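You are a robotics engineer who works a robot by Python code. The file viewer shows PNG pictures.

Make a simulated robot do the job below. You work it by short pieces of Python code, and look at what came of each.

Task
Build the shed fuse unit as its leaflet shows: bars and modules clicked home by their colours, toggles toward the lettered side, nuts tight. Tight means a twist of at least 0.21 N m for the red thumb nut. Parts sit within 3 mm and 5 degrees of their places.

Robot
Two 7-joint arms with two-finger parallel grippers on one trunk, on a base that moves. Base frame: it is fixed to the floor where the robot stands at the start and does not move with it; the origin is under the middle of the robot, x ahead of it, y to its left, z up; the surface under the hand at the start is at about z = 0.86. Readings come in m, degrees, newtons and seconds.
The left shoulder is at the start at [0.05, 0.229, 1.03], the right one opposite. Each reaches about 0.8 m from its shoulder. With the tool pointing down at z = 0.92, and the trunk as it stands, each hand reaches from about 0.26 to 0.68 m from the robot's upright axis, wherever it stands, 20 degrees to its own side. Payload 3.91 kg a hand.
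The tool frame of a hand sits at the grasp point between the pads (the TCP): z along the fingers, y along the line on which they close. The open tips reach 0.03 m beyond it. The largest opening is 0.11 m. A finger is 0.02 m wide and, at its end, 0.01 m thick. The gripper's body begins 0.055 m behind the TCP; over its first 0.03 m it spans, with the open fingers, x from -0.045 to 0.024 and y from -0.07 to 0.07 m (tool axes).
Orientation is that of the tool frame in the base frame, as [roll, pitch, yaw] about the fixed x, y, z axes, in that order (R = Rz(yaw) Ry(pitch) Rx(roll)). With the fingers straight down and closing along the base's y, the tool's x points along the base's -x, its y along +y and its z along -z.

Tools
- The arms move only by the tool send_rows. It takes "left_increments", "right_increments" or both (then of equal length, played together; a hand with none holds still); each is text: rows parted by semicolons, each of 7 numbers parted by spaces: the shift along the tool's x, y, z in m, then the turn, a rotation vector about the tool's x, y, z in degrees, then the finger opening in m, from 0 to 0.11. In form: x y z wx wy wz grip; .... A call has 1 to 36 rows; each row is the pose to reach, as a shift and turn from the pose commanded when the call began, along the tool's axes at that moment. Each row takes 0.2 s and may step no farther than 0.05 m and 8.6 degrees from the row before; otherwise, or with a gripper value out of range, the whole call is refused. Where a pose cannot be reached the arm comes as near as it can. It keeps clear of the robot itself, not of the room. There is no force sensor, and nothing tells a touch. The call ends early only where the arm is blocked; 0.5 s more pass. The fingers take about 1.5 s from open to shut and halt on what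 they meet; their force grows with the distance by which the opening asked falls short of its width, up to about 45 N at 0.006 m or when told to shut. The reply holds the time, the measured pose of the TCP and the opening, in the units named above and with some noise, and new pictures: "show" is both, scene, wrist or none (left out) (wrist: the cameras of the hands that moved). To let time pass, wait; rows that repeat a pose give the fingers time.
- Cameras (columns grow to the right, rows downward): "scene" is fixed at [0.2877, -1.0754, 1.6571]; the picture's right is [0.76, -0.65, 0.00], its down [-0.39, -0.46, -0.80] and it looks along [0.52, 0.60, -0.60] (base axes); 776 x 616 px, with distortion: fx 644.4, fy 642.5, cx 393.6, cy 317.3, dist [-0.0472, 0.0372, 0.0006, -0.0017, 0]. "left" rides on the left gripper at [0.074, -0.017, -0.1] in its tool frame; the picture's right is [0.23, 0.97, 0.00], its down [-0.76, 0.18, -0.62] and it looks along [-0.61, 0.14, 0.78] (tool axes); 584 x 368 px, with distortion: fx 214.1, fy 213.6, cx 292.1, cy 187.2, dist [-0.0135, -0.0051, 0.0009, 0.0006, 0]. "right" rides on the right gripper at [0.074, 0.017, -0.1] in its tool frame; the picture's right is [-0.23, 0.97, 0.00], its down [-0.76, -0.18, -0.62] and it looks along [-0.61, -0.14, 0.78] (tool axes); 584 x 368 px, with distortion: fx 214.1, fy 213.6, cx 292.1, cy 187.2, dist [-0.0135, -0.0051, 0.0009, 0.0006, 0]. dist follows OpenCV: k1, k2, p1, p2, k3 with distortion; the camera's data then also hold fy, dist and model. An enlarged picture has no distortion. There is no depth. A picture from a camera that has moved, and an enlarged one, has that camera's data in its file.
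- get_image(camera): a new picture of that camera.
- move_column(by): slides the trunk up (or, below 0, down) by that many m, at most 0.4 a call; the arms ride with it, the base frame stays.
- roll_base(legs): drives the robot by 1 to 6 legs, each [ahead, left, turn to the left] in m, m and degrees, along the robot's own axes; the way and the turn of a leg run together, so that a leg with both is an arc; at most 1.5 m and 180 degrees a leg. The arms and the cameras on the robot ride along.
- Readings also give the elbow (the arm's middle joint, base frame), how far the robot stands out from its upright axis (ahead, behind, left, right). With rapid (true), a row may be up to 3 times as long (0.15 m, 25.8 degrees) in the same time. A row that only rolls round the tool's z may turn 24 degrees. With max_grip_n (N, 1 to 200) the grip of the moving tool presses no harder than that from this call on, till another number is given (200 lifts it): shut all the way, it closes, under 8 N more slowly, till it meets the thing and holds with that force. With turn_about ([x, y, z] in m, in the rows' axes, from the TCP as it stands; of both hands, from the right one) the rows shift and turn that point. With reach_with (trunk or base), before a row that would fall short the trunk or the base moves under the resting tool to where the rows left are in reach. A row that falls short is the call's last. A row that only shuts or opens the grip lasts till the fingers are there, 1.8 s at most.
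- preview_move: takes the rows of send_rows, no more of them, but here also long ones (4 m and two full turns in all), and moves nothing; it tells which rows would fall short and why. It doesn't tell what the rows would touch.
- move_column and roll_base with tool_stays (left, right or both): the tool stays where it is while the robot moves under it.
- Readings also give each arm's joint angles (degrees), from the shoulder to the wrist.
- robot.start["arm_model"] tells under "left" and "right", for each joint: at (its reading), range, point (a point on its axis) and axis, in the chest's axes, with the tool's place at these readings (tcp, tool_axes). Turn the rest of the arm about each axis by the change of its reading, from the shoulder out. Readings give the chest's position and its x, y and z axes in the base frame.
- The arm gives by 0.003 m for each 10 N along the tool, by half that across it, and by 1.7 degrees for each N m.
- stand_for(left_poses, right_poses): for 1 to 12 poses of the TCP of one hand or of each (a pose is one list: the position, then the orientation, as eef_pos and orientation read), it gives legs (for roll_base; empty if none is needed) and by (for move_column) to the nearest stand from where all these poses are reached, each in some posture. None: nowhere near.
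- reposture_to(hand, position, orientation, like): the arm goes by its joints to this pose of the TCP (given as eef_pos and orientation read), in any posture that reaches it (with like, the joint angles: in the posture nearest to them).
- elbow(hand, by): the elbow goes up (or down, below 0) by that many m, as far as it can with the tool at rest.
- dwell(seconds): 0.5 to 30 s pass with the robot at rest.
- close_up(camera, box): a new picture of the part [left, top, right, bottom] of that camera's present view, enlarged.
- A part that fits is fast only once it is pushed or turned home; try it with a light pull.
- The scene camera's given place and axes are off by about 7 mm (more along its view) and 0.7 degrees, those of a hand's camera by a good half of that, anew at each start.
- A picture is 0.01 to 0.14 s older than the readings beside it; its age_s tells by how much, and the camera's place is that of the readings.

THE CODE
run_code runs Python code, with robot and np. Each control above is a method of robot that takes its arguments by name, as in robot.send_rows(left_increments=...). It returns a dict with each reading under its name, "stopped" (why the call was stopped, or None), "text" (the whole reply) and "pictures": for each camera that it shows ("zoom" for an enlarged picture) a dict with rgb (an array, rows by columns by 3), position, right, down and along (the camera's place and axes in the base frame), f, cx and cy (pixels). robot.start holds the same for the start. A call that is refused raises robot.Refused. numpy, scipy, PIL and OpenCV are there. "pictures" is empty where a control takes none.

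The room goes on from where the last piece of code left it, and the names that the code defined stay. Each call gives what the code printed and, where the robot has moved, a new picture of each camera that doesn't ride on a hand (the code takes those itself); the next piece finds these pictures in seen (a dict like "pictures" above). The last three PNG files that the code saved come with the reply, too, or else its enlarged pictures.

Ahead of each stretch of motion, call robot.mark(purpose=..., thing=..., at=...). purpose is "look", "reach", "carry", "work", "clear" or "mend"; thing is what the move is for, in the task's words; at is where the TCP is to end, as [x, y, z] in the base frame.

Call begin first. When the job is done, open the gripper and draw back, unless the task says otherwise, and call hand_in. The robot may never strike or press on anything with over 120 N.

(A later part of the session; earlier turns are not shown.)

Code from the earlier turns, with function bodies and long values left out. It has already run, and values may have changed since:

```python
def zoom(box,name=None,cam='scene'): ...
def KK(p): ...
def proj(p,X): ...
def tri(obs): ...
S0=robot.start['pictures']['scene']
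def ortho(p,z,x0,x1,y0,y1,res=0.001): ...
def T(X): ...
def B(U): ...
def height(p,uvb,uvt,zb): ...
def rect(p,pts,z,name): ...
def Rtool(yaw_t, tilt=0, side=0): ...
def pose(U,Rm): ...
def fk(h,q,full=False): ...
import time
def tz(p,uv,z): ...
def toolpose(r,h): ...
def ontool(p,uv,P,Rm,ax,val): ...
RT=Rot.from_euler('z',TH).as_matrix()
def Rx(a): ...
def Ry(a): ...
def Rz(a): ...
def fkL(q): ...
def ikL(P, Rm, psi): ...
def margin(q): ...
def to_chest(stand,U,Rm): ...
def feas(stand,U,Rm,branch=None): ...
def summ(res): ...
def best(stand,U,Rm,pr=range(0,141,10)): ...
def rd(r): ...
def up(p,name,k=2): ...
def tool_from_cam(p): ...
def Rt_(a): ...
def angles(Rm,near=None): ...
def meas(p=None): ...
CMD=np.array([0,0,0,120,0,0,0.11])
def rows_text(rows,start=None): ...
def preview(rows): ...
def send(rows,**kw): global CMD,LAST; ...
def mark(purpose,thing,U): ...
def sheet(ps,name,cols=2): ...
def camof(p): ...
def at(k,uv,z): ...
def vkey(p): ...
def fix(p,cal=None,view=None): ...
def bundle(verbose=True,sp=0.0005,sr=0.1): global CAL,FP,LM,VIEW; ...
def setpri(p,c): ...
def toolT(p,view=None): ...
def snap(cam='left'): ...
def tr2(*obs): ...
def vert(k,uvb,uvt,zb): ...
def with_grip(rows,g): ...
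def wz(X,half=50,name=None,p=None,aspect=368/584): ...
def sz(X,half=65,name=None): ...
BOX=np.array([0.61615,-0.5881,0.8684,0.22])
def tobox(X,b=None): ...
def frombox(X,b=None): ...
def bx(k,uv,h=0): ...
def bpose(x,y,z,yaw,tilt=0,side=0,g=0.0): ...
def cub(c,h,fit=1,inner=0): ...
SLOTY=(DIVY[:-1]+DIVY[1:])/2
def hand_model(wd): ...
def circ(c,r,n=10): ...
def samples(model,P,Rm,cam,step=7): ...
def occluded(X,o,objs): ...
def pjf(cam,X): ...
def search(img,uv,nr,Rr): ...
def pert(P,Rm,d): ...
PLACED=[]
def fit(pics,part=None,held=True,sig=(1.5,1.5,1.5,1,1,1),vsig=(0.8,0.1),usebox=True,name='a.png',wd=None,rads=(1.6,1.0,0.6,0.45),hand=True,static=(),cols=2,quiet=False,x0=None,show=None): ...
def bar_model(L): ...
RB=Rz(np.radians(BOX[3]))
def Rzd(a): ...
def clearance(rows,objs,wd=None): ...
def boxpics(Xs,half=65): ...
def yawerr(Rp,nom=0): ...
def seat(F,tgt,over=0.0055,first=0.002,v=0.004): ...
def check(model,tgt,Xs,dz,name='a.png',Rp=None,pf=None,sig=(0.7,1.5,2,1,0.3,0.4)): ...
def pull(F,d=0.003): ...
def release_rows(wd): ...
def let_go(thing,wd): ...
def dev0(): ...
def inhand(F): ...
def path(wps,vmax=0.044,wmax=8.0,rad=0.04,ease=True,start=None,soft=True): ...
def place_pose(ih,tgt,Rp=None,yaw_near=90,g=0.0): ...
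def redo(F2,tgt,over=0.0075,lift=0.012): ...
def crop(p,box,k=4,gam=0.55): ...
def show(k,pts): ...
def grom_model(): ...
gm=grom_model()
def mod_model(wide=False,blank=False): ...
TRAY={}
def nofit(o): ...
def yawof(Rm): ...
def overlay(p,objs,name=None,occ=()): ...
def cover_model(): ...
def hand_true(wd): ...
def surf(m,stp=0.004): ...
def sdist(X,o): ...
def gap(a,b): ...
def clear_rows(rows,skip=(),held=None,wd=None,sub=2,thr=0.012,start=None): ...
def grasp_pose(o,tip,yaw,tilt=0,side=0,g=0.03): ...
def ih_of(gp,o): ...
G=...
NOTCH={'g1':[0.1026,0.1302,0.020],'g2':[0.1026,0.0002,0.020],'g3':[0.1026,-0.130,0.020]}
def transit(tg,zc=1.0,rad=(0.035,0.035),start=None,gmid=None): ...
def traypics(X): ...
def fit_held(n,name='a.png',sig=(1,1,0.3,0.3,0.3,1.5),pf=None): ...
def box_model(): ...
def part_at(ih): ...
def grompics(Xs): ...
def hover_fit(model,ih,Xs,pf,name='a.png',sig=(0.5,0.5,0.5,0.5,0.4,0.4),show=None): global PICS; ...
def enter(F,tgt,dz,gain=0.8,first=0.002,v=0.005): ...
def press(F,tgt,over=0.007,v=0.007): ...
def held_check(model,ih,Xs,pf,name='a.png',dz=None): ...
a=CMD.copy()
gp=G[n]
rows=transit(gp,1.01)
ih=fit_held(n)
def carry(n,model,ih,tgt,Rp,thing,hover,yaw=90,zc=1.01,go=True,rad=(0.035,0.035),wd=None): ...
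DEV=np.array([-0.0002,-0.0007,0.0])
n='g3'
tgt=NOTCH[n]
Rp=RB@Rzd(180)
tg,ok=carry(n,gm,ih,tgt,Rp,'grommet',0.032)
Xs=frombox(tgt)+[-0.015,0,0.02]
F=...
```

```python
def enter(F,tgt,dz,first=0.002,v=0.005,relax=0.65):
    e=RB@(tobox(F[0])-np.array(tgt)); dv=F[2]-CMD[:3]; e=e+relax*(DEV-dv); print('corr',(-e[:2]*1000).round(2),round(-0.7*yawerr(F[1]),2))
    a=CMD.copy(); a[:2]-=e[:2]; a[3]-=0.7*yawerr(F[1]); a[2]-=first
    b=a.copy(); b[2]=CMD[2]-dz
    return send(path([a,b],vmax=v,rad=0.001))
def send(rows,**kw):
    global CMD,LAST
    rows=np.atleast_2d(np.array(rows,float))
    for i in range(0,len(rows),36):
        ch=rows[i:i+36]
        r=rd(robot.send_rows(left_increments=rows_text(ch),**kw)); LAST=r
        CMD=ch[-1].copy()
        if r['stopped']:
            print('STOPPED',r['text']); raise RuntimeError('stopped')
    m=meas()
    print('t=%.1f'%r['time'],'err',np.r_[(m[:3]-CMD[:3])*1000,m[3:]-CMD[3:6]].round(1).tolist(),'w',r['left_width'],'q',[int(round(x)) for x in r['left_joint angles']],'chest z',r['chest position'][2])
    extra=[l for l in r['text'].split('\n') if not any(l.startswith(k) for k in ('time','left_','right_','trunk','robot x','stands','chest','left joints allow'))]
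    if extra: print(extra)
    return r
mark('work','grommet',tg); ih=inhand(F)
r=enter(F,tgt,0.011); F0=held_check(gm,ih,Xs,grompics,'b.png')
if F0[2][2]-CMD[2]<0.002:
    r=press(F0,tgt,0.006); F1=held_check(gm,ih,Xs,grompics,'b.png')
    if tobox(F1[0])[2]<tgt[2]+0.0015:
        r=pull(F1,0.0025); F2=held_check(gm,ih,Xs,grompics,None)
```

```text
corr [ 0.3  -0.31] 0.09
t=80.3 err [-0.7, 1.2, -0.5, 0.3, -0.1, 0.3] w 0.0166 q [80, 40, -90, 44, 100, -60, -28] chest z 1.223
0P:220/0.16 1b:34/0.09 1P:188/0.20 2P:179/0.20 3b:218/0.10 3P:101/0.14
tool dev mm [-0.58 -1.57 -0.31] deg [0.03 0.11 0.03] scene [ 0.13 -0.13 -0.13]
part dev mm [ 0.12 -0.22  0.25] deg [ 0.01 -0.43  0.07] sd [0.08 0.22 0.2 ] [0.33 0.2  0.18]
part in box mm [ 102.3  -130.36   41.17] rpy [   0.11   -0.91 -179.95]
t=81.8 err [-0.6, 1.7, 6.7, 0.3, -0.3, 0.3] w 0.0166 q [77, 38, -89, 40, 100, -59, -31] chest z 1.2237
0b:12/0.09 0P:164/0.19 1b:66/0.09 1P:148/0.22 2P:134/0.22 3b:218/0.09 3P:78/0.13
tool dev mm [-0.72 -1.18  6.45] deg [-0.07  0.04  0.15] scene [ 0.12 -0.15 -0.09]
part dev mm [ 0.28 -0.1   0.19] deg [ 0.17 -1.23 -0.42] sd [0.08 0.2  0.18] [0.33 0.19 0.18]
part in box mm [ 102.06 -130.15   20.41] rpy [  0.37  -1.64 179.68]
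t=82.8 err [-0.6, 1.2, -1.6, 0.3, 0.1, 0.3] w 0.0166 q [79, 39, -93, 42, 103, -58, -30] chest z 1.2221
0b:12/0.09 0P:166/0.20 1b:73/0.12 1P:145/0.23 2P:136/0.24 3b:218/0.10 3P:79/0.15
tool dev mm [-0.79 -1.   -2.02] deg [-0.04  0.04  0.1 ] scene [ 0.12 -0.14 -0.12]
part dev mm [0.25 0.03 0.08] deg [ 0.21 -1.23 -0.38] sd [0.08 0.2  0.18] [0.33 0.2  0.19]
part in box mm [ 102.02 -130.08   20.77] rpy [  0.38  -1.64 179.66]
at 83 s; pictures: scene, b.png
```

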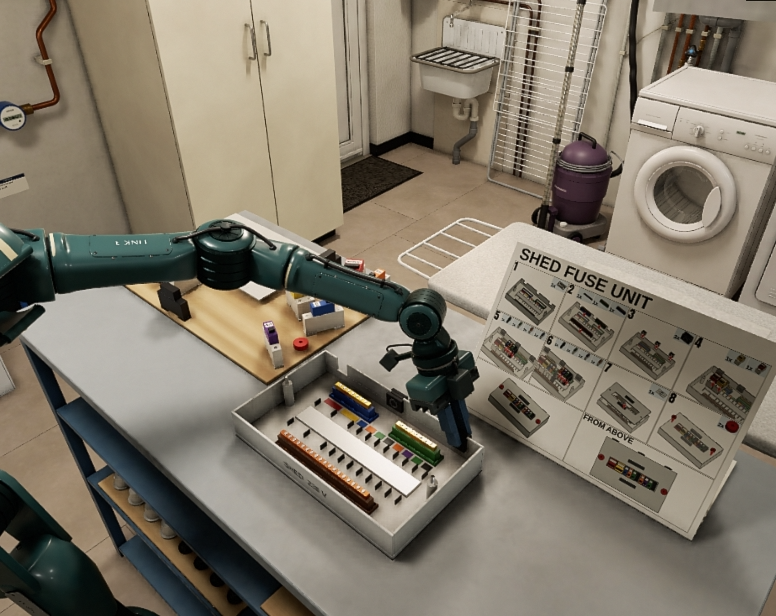

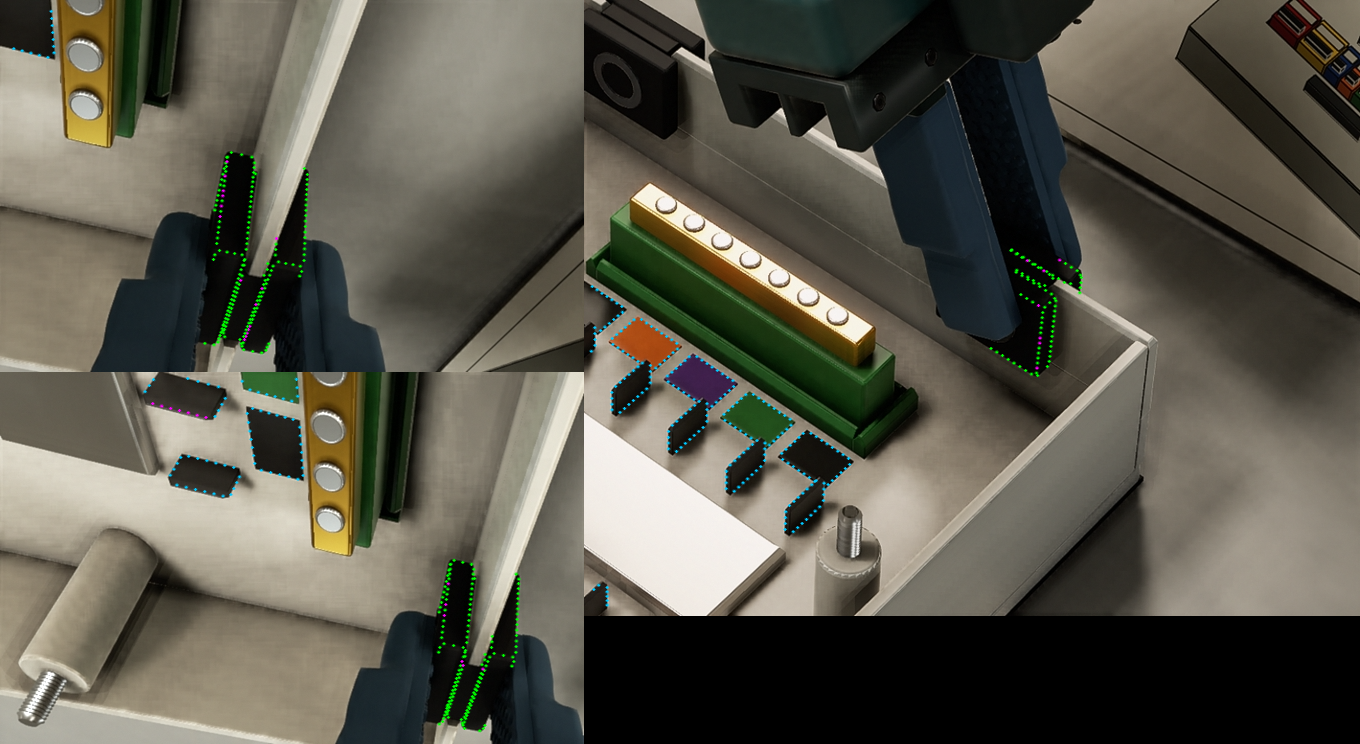

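```python
a=CMD.copy(); a[2]+=0.002
r=send(path([a],vmax=0.008)); F3=held_check(gm,ih,Xs,grompics,'a.png')
```

```text
t=83.4 err [-0.2, 1.4, -0.2, 0.3, 0.1, 0.3] w 0.0166 q [79, 39, -93, 42, 102, -58, -30] chest z 1.2222
0b:12/0.05 0P:172/0.18 1b:63/0.20 1P:153/0.23 2P:141/0.23 3b:218/0.10 3P:82/0.11
tool dev mm [-0.76 -1.39 -1.02] deg [-0.06  0.06  0.06] scene [ 0.13 -0.14 -0.12]
part dev mm [ 0.24 -0.07  0.16] deg [ 0.13 -1.12 -0.21] sd [0.08 0.21 0.19] [0.34 0.21 0.19]
part in box mm [ 102.04 -130.39   23.86] rpy [  0.32  -1.55 179.8 ]
at 83 s; pictures: scene, a.png
```

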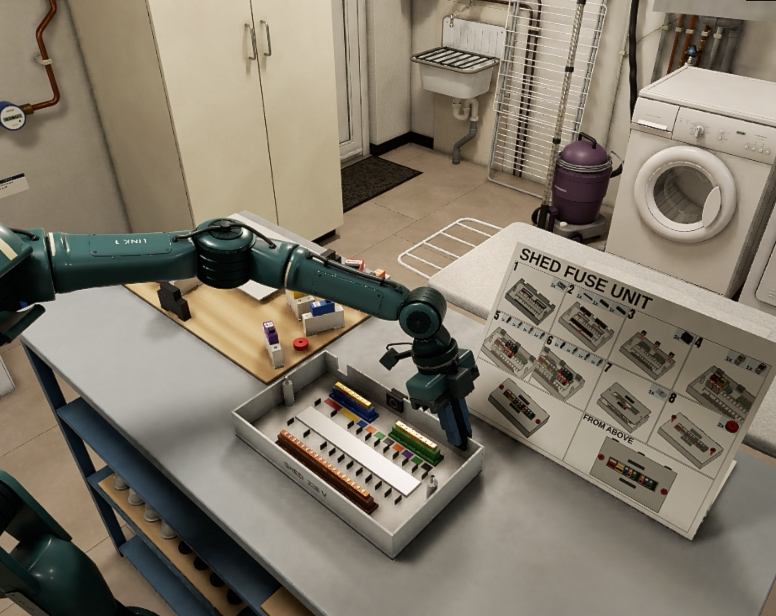

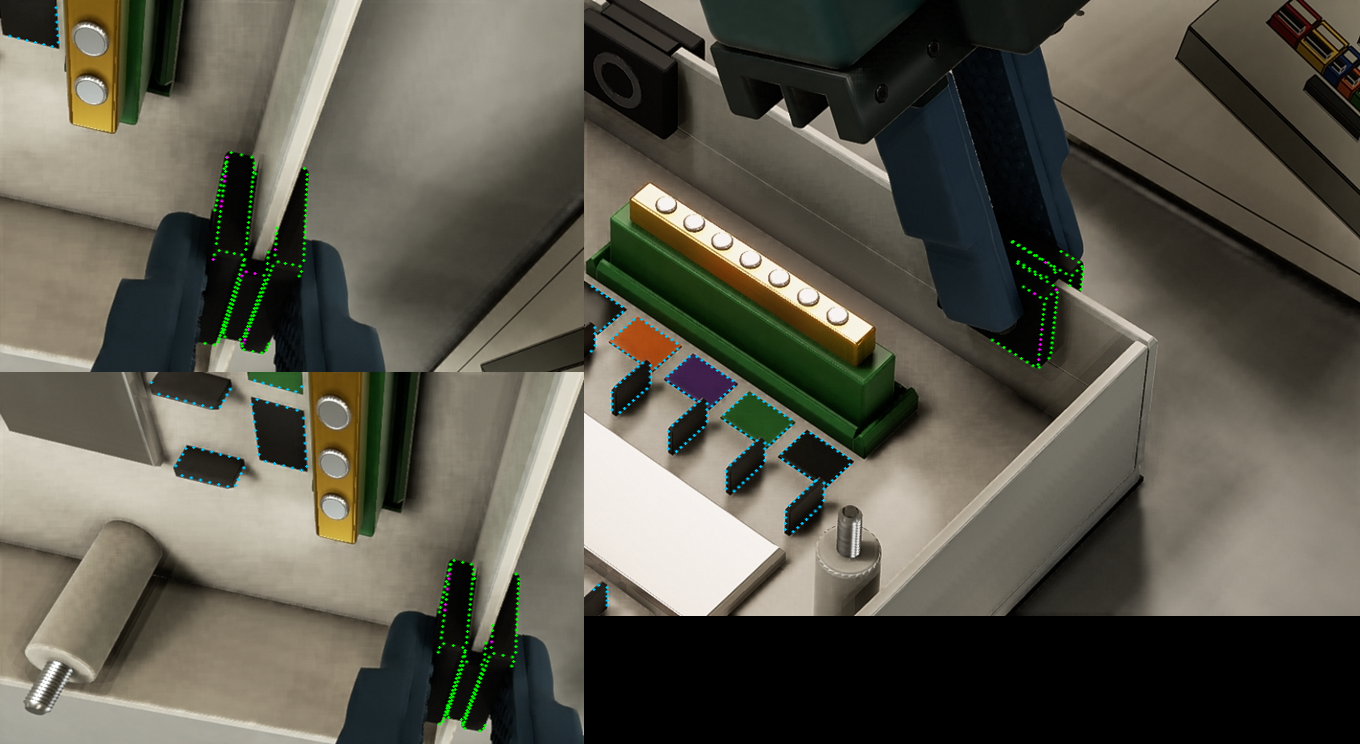

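```python
r=press(F3,tgt,0.004,0.008)
r=let_go('grommet',0.028)
PLACED.append((gm,frombox([0.1026,-0.130,0.020]),RB))
LEAF=(dict(C=[cub((-3,-212,150),(4,214,150),0)],F=[]),np.array([0.8101,-0.6419,0.861]),Rzd(0.9)@Ry(np.radians(27)))
n='g1'; gp=G[n]; mark('reach','grommet',gp)
hv=gp.copy(); hv[2]+=0.03
rows=transit(hv,1.01); print(len(rows),preview(rows),clear_rows(rows)); print(preview(transit(gp,1.01)))
overlay(S0,[LEAF],'a.png');
```

```text
t=84.1 err [0.1, 0.8, 5.2, 0.3, -0.2, 0.1] w 0.0166 q [79, 39, -92, 41, 102, -58, -30] chest z 1.2229
t=84.8 err [-1.6, -0.3, -0.8, -0.3, -0.1, 0.2] w 0.028 q [78, 38, -92, 41, 103, -58, -31] chest z 1.2215
27 every row is in reach {('hand', 'box'): (0.0118, 0), ('hand', 'p4'): (0.0049, 0)}
every row is in reach
at 85 s; pictures: scene, a.png
```

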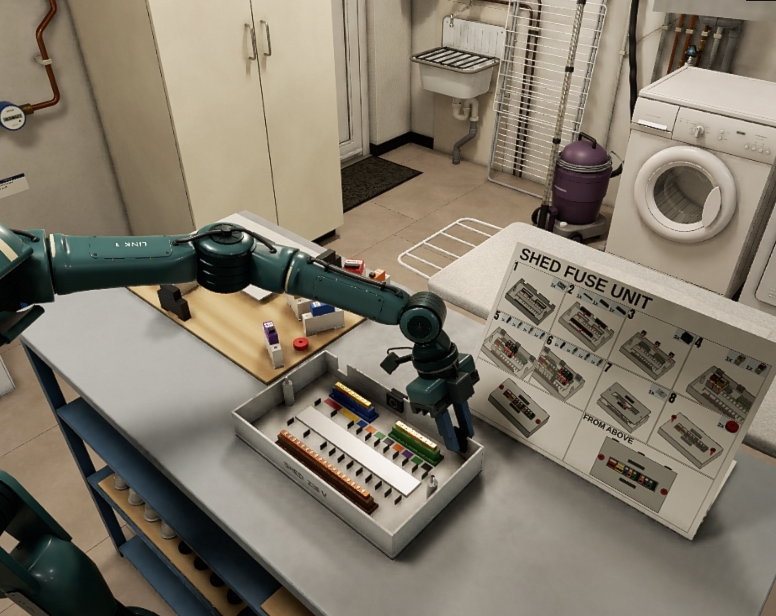

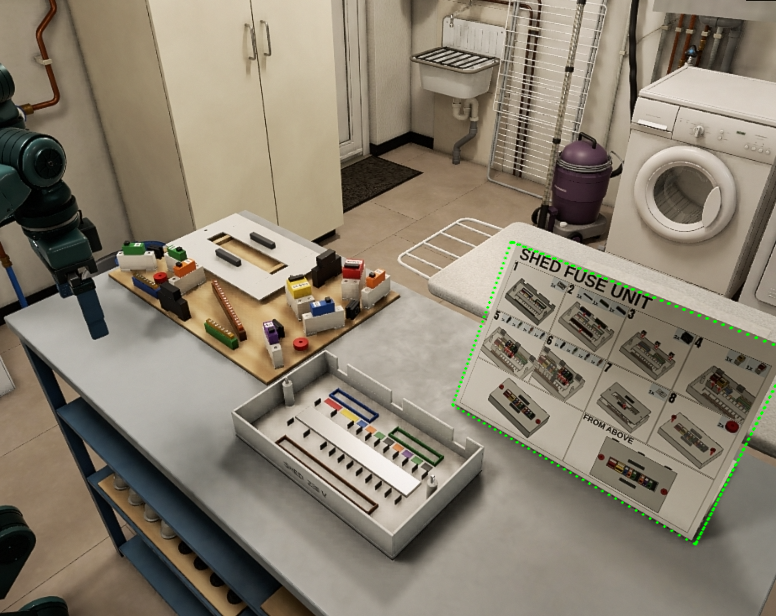

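```python
r=send(rows)
def look_part(n,name='a.png',pf=None):
    time.sleep(0.5); o=TRAY[n]; pics=(pf or traypics)(o[1]+[0,0,0.025])
    st_=[TRAY[k] if not k.startswith('nut') else nofit(TRAY[k]) for k in TRAY if k!=n and np.linalg.norm(TRAY[k][1][:2]-o[1][:2])<0.25]
    return fit(pics,o,held=False,sig=(0.7,0.7,0.2,0.01,0.01,0.7),vsig=(1.5,0.15),usebox=False,rads=(2.5,1.5,1,0.6,0.45),x0=dev0()*0.8,static=st_,name=name)
Fp=look_part(n)
```

```text
t=90.6 err [-1.2, -0.5, 3.0, -0.0, -0.1, 0.2] w 0.028 q [101, 115, -120, 35, 78, -77, -83] chest z 1.2187
0b:86/0.06 0b:3/0.04 0P:199/0.15 1b:118/0.08 1b:26/0.03 1P:200/0.16 2b:246/0.18 2b:120/0.20 2b:224/0.20 2b:101/0.26 2P:114/0.30
tool dev mm [-1.3  -1.72  1.83] deg [0.09 0.11 0.05] scene [-0. -0. -0.]
part dev mm [-0.75 -1.22  0.22] deg [-0.    0.    0.38] sd [0.08 0.1  0.14] [0.01 0.01 0.2 ]
part [0.7293 0.1809 0.8686] rpy [-0.   0.  20.6]
at 91 s; pictures: scene, a.png
```

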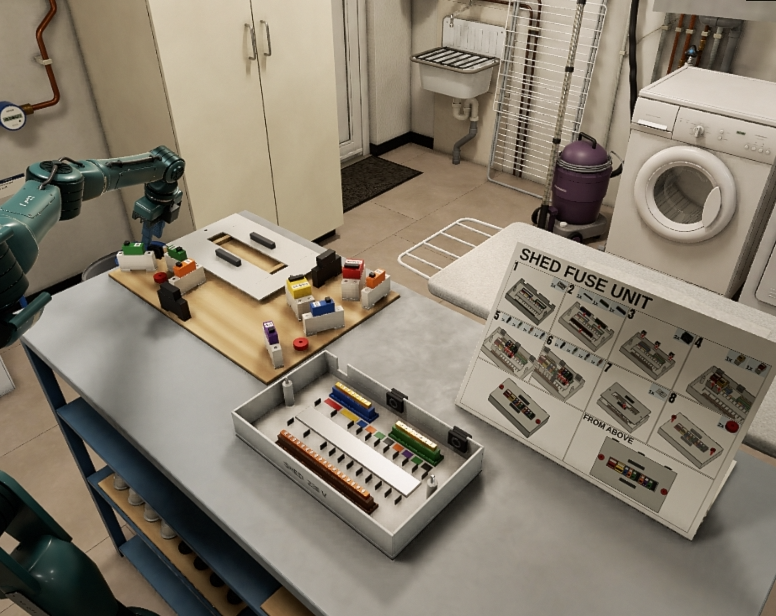

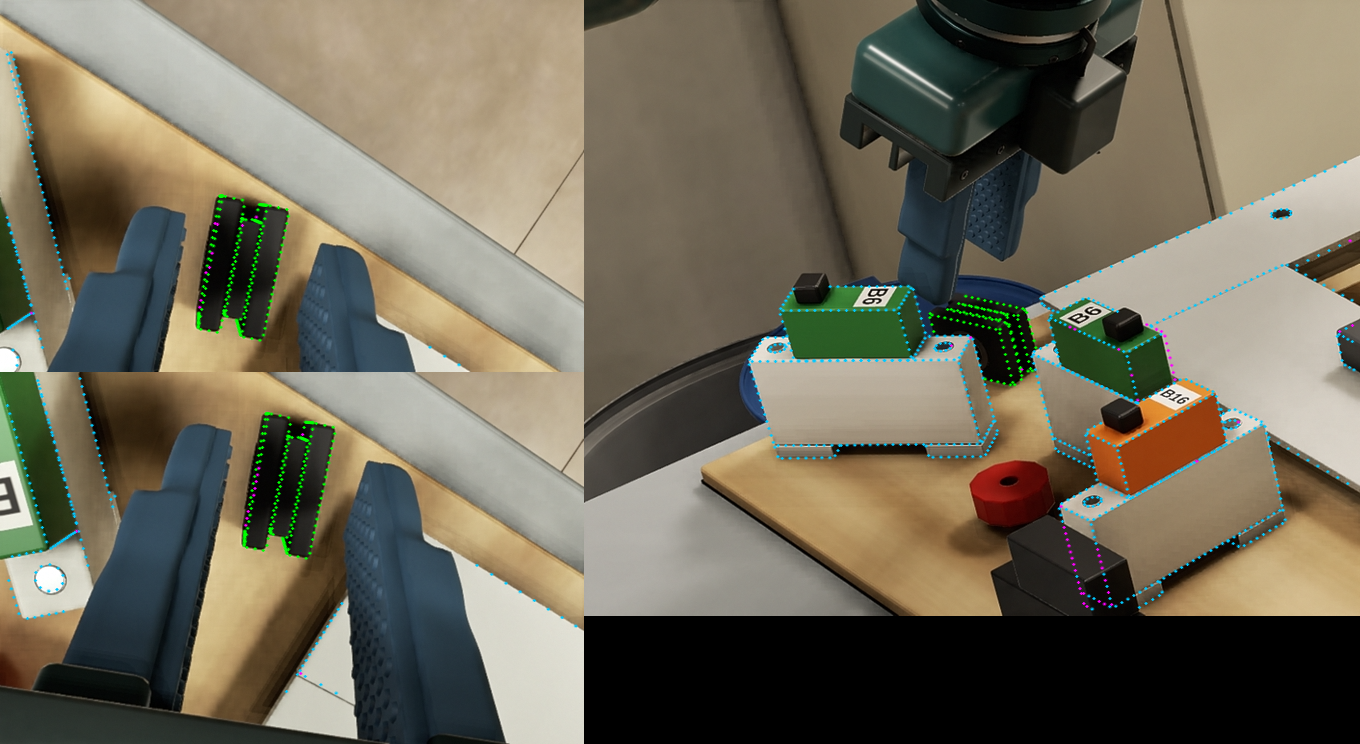

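```python
TRAY[n]=(gm,Fp[0],Fp[1])
gp=G[n].copy(); gp[:3]+=[0.0005,0,-0.0006]; gp[3]+=0.3; gp[6]=CMD[6]
r=send(with_grip(path([gp],vmax=0.02),0.0))
ih=fit_held(n,'b.png')
tgt=NOTCH[n]; Rp=RB
tg,ok=carry(n,gm,ih,tgt,Rp,'grommet',0.032,zc=1.015)
Xs=frombox(tgt)+[-0.015,0,0.02]
if ok is True: F=hover_fit(gm,ih,Xs,grompics)
```

```text
t=92.4 err [-2.7, 1.3, 0.5, -0.2, -0.1, 0.2] w 0.0167 q [117, 114, -129, 27, 72, -75, -86] chest z 1.2205
0b:28/0.05 0b:3/0.03 0P:200/0.09 1b:90/0.09 1b:8/0.07 1P:207/0.09 2b:243/0.18 2b:123/0.18 2b:211/0.20 2b:99/0.14 2b:100/0.26 2P:64/0.35
tool dev mm [-0.94  0.28  0.69] deg [ 0.04 -0.01  0.  ] scene [-0. -0. -0.]
part dev mm [ 0.42 -0.11 -0.07] deg [ 0.22  0.03 -0.25] sd [0.15 0.11 0.2 ] [0.2  0.25 0.2 ]
part [0.7298 0.1809 0.8686] rpy [ 0.22  0.03 20.34]
in hand [-9.55  0.02 40.38] nominal [-8.57 -1.17 39.99] rot [-0.06  0.19  0.26]
[ 0.7185 -0.4652  0.929  90.3116 24.9067  0.      0.    ] 21 every row is in reach {('hand', 'cover'): (0.0111, 0), ('part', 'box'): (0.0044, 20)}
t=97.0 err [-0.3, -0.9, -0.7, 0.0, 0.2, 0.1] w 0.0167 q [83, 60, -96, 69, 82, -101, -19] chest z 1.2209
0b:40/0.09 0P:199/0.10 1b:69/0.07 1P:164/0.14 2b:81/0.10 2P:165/0.14 3b:116/0.12 3P:90/0.13
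tool dev mm [ 0.2  -1.5  -0.69] deg [-0.01 -0.03  0.04] scene [ 0.16 -0.02  0.04]
part dev mm [-0.07 -0.11 -0.1 ] deg [0.03 0.54 0.13] sd [0.11 0.06 0.36] [0.22 0.27 0.17]
part in box mm [102.93 129.28  51.21] rpy [0.11 0.57 0.11]
at 97 s; pictures: scene, b.png, a.png
```

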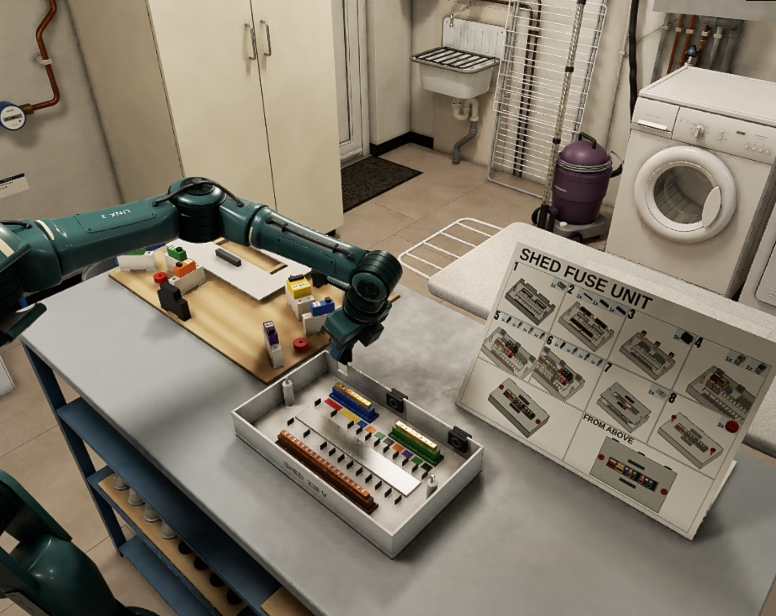

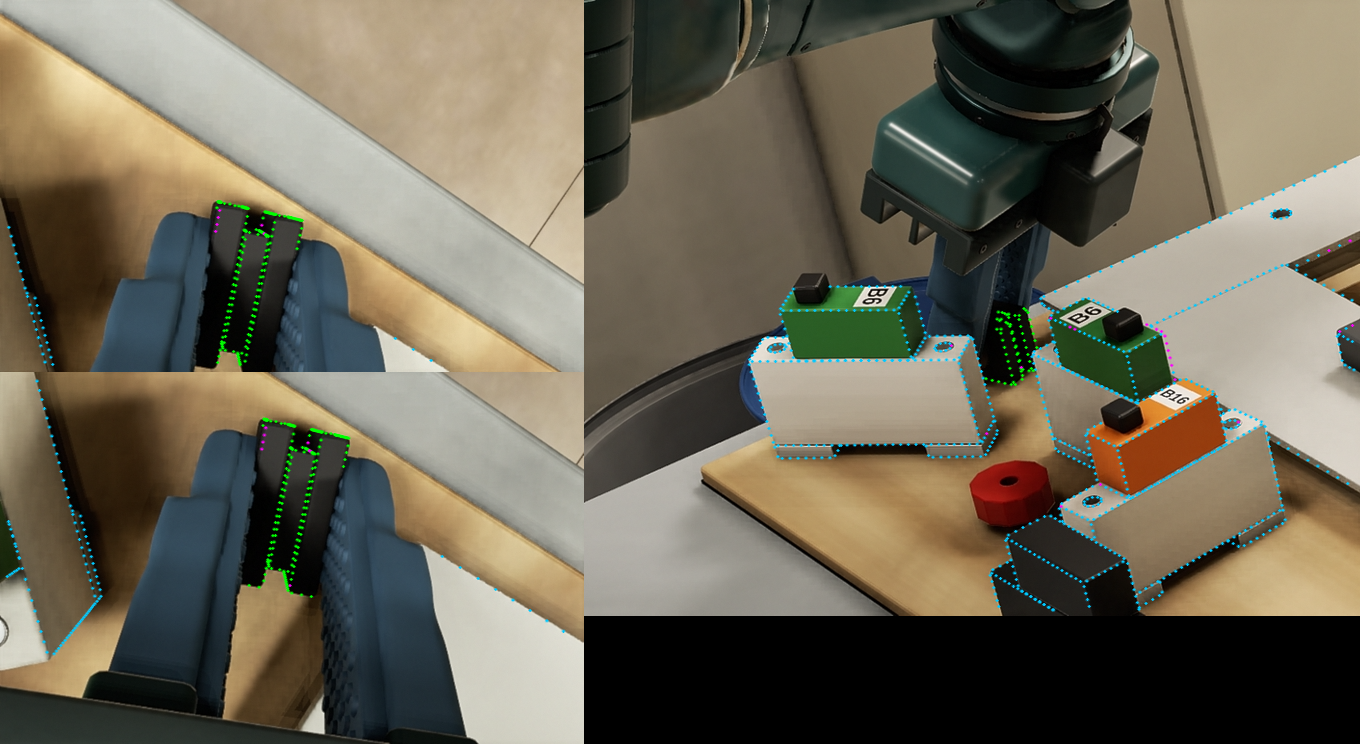

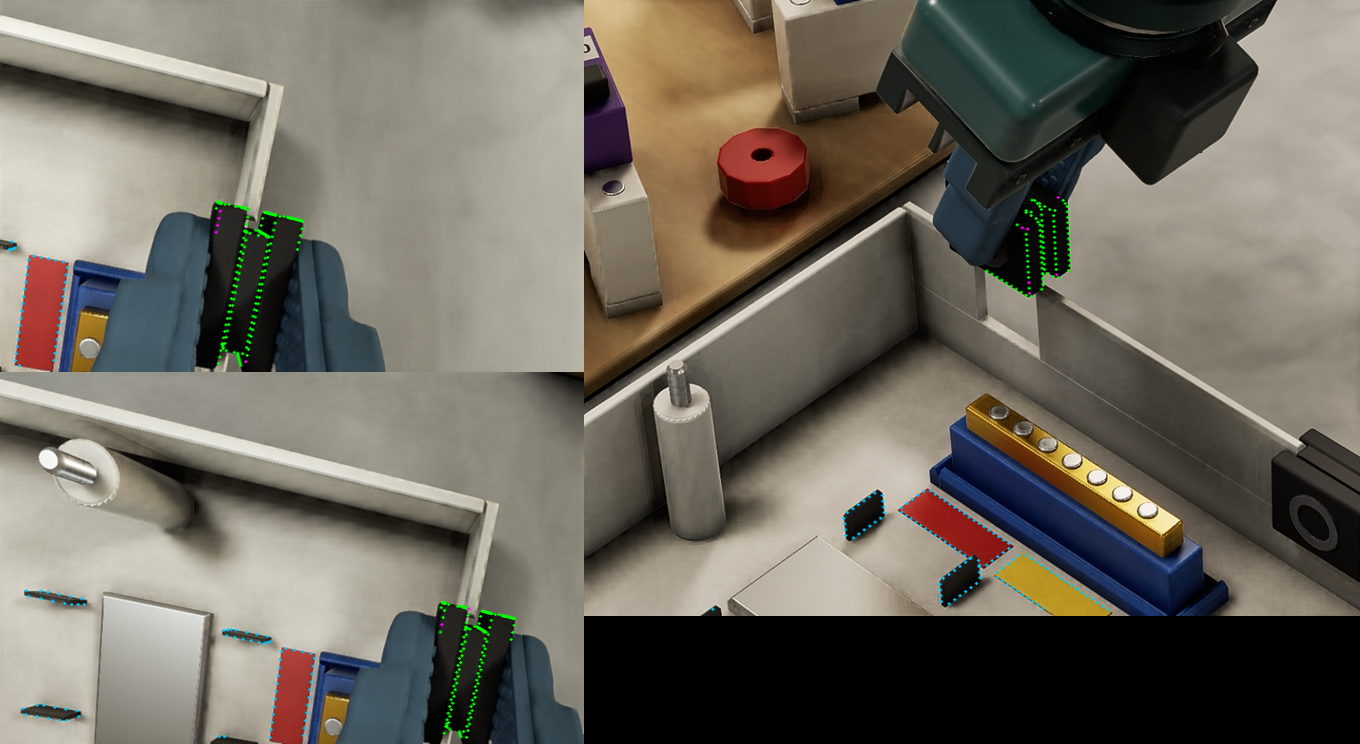

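```python
mark('work','grommet',tg); ih=inhand(F)
r=enter(F,tgt,0.0105,relax=0.5); F0=held_check(gm,ih,Xs,grompics,None)
if F0[2][2]-CMD[2]<0.002:
    r=press(F0,tgt,0.005); F1=held_check(gm,ih,Xs,grompics,'a.png')
```

```text
corr [-0.14  0.52] -0.07
t=98.1 err [0.0, 0.2, -0.4, -0.0, 0.2, 0.1] w 0.0167 q [81, 60, -96, 69, 82, -100, -19] chest z 1.2209
0b:32/0.10 0P:200/0.11 1b:65/0.08 1P:162/0.11 2b:76/0.09 2P:161/0.11 3b:116/0.12 3P:83/0.10
tool dev mm [ 0.13 -0.43  0.25] deg [-0.06 -0.06  0.04] scene [ 0.16 -0.02  0.04]
part dev mm [-0.15  0.01 -0.09] deg [0.04 0.5  0.1 ] sd [0.11 0.05 0.41] [0.22 0.26 0.17]
part in box mm [102.61 130.84  41.55] rpy [0.11 1.02 0.13]
t=99.5 err [-0.6, 0.2, 4.9, 0.2, 0.1, -0.3] w 0.0167 q [79, 59, -96, 67, 82, -97, -19] chest z 1.222
0b:16/0.10 0P:173/0.14 1b:46/0.09 1P:139/0.17 2b:75/0.11 2P:142/0.17 3b:116/0.13 3P:53/0.16
tool dev mm [-0.01 -0.9   4.5 ] deg [-0.09 -0.1   0.16] scene [ 0.17 -0.05  0.05]
part dev mm [-0.17  0.01  0.18] deg [0.11 0.37 0.09] sd [0.16 0.06 0.45] [0.23 0.35 0.2 ]
part in box mm [102.47 130.35  19.77] rpy [0.14 0.86 0.24]
at 100 s; pictures: scene, a.png
```

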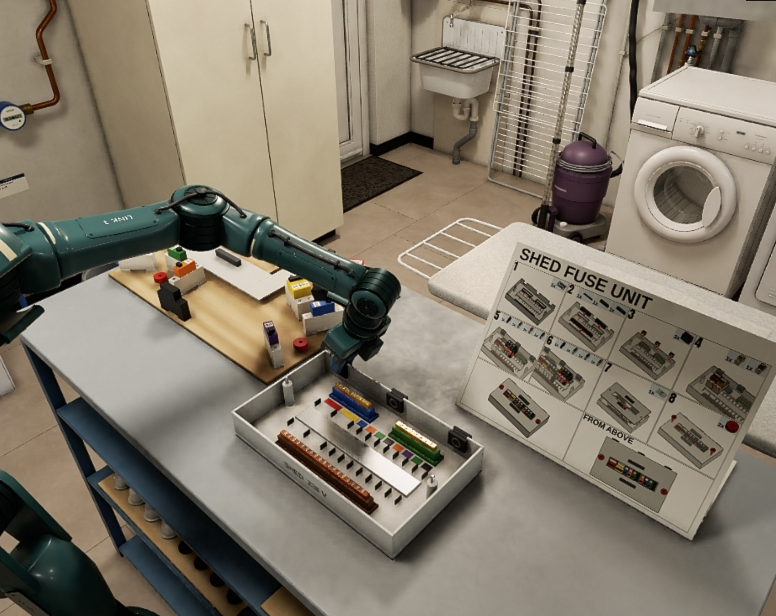

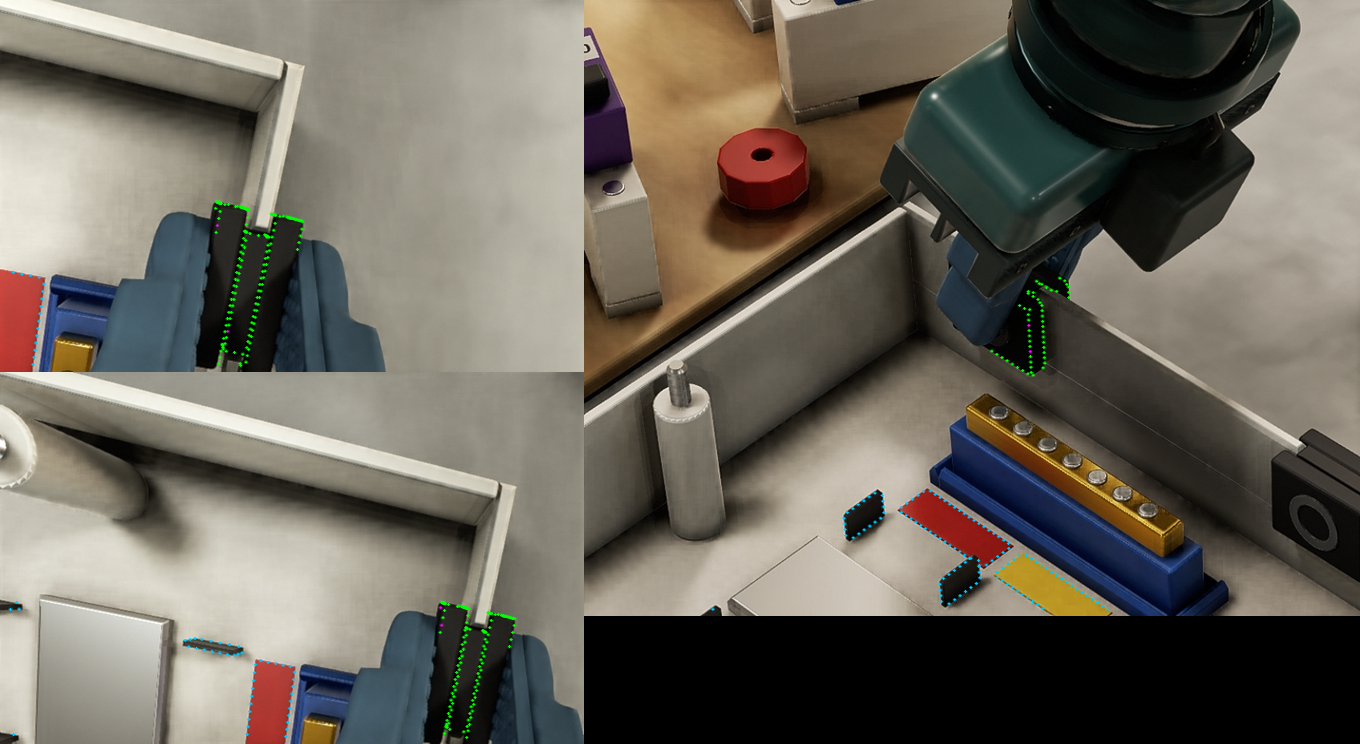

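```python
PLACED.append((gm,frombox([0.1026,0.1303,0.020]),RB))
def my(n): return yawof(TRAY[n][2])
PLAN={ # name: slot, tool yaw relative to the module's x axis, tilt, tip point, opening
'red':(0,180,-22,(4,0,46),0.050),'yellow':(1,90,0,(0,0,47.5),0.058),
'orange2':(3,180,-22,(4,0,48),0.030),'black2':(5,180,-20,(4,0,48),0.030),'blue':(2,90,0,(0,0,47.5),0.058),'green2':(4,90,0,(0,0,47.5),0.058),
'green1':(8,180,0,(0,0,47),0.030),'orange1':(6,90,0,(0,0,47.5),0.058),'purple':(7,90,0,(0,0,47.5),0.058),'black1':(9,90,0,(0,0,47.5),0.058)}
sv=(dict(TRAY),list(PLACED))
for n,(sl,ry,tl,tip,op) in PLAN.items():
    yw=my(n)+ry; yw=(yw+40)%360-40
    gp=grasp_pose(TRAY[n],tip,yw,tl,0,op); G[n]=gp; s=gp.copy(); s[2]+=0.06
    print(n,gp,{k[1]:v[0] for k,v in clear_rows(path([gp],start=s),start=s,sub=1).items()})
    o=TRAY.pop(n); ih_=ih_of(gp,o); pp=place_pose(ih_,[0,SLOTY[sl]/1000,0],RB,ry,op-0.004); s=pp.copy(); s[2]+=0.06
    print('  place',pp,{k[1]:v[0] for k,v in clear_rows(path([pp],start=s),start=s,sub=1).items()})
    a=gp.copy(); a[2]+=0.08; b=pp.copy(); b[2]+=0.08; c=CMD.copy(); c[2]=1.01
    print('   ',robot.preview_move(left_increments=rows_text(np.array([c,(c+a)/2,a,gp,a,(a+b)/2,b,pp])))['text'])
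    PLACED.append((o[0],frombox([0,SLOTY[sl]/1000,0]),RB))
TRAY=sv[0]; PLACED[:]=sv[1]
```

```text
red [  0.9309  -0.2726   0.9422 214.1563 -22.       0.       0.05  ] {'red': 0.0062, 'orange2': 0.0096}
  place [  0.6087  -0.4872   0.9422 180.2197 -22.0001  -0.0008   0.046 ] {}
    every row is in reach
yellow [  0.8152  -0.234    0.9459 -22.0095   0.       0.       0.058 ] {'yellow': 0.0037}
  place [ 0.6161 -0.5273  0.9459 90.22    0.      0.0003  0.054 ] {'p6': 0.0112}
    every row is in reach
orange2 [  0.9347  -0.3303   0.9442 187.3697 -22.       0.       0.03  ] {'orange2': 0.0062}
  place [  0.6091  -0.5774   0.9442 180.2197 -22.0001  -0.0007   0.026 ] {'p7': 0.0054}
    every row is in reach
black2 [  0.9223  -0.1937   0.9446 185.0484 -20.       0.       0.03  ] {'black2': 0.0062}
  place [  0.6102  -0.6175   0.9446 180.2198 -20.0005  -0.0007   0.026 ] {'p8': 0.006}
    every row is in reach
blue [  0.7984  -0.3222   0.9459 243.8052   0.       0.       0.058 ] {'blue': 0.0037}
  place [ 0.6162 -0.5573  0.9459 90.22    0.0003  0.      0.054 ] {'p7': 0.0037, 'p8': 0.0042}
    every row is in reach
green2 [  0.7255   0.0697   0.9459 186.2287   0.       0.       0.058 ] {'green2': 0.0037}
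  place [ 0.6164 -0.5974  0.9459 90.22    0.0002 -0.0003  0.054 ] {'p8': 0.0037, 'p9': 0.0042}
    every row is in reach
green1 [  0.6712   0.1603   0.9454 132.2222   0.       0.       0.03  ] {'green1': 0.0062}
  place [  0.6167  -0.6776   0.9454 180.22    -0.0006  -0.0004   0.026 ] {}
    every row is in reach
orange1 [ 0.7017  0.0043  0.9459 96.1037  0.      0.      0.058 ] {'orange1': 0.0037}
  place [ 0.6165 -0.6375  0.9459 90.22   -0.0005 -0.0006  0.054 ] {'p9': 0.0037}
    every row is in reach
purple [  0.6806  -0.3091   0.9459 154.0372   0.       0.       0.058 ] {'purple': 0.0037}
  place [ 0.6166 -0.6575  0.9459 90.22   -0.0007 -0.      0.054 ] {'p12': 0.0042, 'p13': 0.0037}
    every row is in reach
black1 [  0.6327  -0.0491   0.9459 182.976    0.       0.       0.058 ] {'black1': 0.0037}
  place [ 0.6168 -0.6976  0.9459 90.22    0.0011 -0.0005  0.054 ] {'p12': 0.0037}
    every row is in reach
at 100 s; pictures: scene
```

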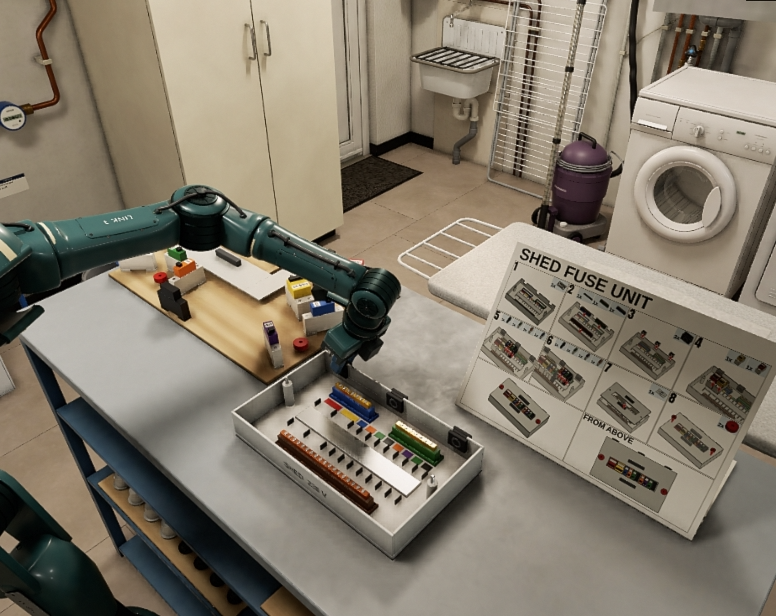

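```python
def fetch(n,thing,zc=1.02,close=True,hover=0.0):
    gp=G[n].copy(); mark('reach',thing,gp); gp[2]+=hover
    if abs(gp[6]-CMD[6])<0.0035: gp[6]=CMD[6]
    rows=transit(gp,zc)
    # one order for the opening, given once the fingers are above the parts
    k=int(np.argmax(rows[:,2]>min(zc-0.015,1.0))); rows[:k,6]=CMD[6]; rows[k:,6]=gp[6]
    pv=preview(rows); cl=clear_rows(rows); print(len(rows),pv,cl)
    if 'every row' in pv and min([v[0] for v in cl.values()]+[1])>0.002: send(with_grip(rows,0.0) if close else rows); return True
    print('NOT SENT'); return False
def modpics(X):
    w=snap(); return [zoom([180,20,420,171],None,'left'),zoom([160,100,400,251],None,'left'),sz(X+[0,0,0.01])]
r=let_go('grommet',0.028)
n='red'
if fetch(n,'red main switch module'): ih=fit_held(n,pf=modpics)
```

```text
t=100.2 err [-1.6, 0.9, -0.4, 0.0, -0.2, 0.3] w 0.0276 q [78, 59, -96, 67, 82, -97, -19] chest z 1.2215
23 every row is in reach {('hand', 'p5'): (0.0055, 0), ('hand', 'red'): (0.0062, 22), ('hand', 'orange2'): (0.0096, 22)}
t=105.7 err [1.0, 1.1, -0.1, -0.1, -0.2, -0.2] w 0.0373 q [74, 72, -93, 37, 81, -65, 66] chest z 1.223
0b:123/0.13 0b:67/0.20 0P:212/0.15 1b:46/0.16 1b:125/0.20 1P:156/0.14 2b:220/0.21 2b:271/0.25 2b:211/0.23 2b:166/0.28 2P:212/0.20
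tool dev mm [-1.48 -1.31  0.87] deg [ 0.1  -0.18  0.17] scene [-0.  0.  0.]
part dev mm [ 0.25 -0.49 -0.03] deg [ 0.11  0.35 -0.32] sd [0.19 0.14 0.14] [0.13 0.14 0.16]
part [ 0.9374 -0.2688  0.8684] rpy [ 0.11  0.35 33.83]
in hand [19.49 -0.24 72.74] nominal [20.94 -0.   71.15] rot [0.07 0.56 0.51]
at 106 s; pictures: scene, a.png
```

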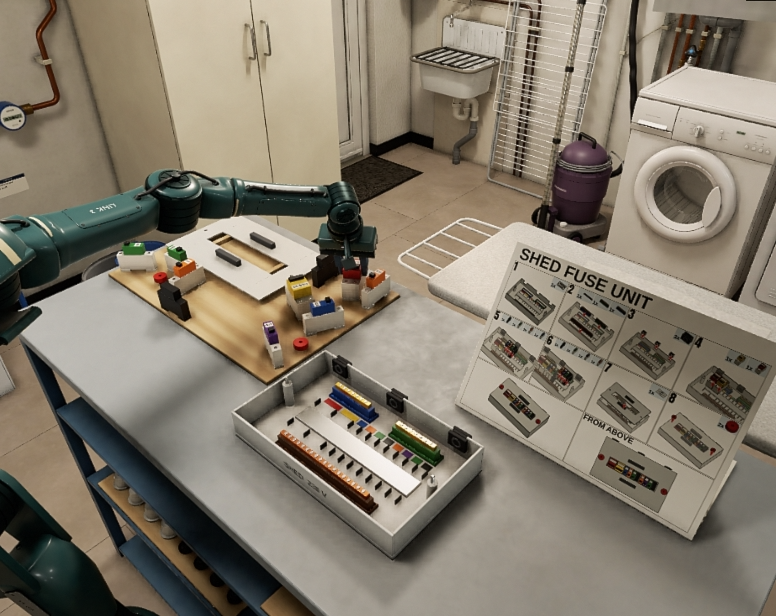

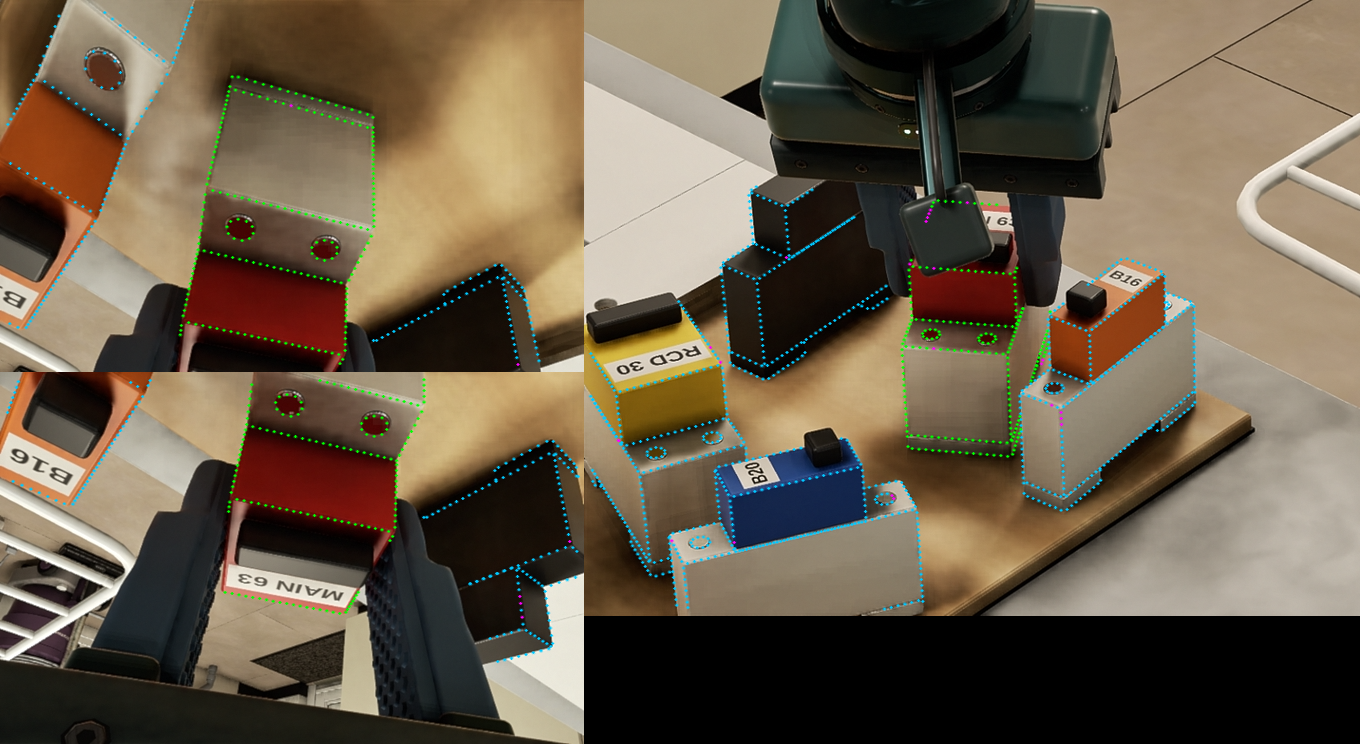

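```python
def slot(n): return [0,SLOTY[PLAN[n][0]]/1000,0.0]
def slotpics(Xs):
    w=snap(); return [zoom([180,10,420,161],None,'left'),zoom([160,100,400,251],None,'left'),zoom([70,30,310,181],None,'left'),zoom([290,60,530,211],None,'left'),sz(Xs)]
mdl=TRAY[n][0]; tgt=slot(n)
tg,ok=carry(n,mdl,ih,tgt,RB,'red main switch module',0.014,yaw=180,zc=1.045,rad=(0.03,0.04))
Xs=frombox(tgt)+[0,-0.005,0.035]
if ok is True: F=hover_fit(mdl,ih,Xs,slotpics)
```

```text
[  0.6064  -0.487    0.9431 180.4937 -22.2802   0.       0.    ] 16 every row is in reach {('part', 'box'): (0.0049, 15)}
t=109.2 err [-1.4, 0.5, 0.9, -0.3, -0.1, -0.2] w 0.0372 q [80, 74, -96, 118, 58, -85, 110] chest z 1.2236
0b:112/0.13 0P:201/0.14 1b:89/0.13 1P:148/0.13 2b:221/0.12 2P:119/0.15 3b:3/0.19 3P:110/0.12 4b:278/0.11 4P:312/0.16
tool dev mm [-0.83 -0.33  1.14] deg [ 0.35  0.   -0.07] scene [ 0.13 -0.02 -0.02]
part dev mm [-0.08 -0.24  0.05] deg [-0.3  -0.69  0.14] sd [0.09 0.11 0.11] [0.1  0.09 0.11]
part in box mm [ -0.71 100.77  15.19] rpy [ 0.17 -0.41 -0.15]
at 109 s; pictures: scene, a.png
```

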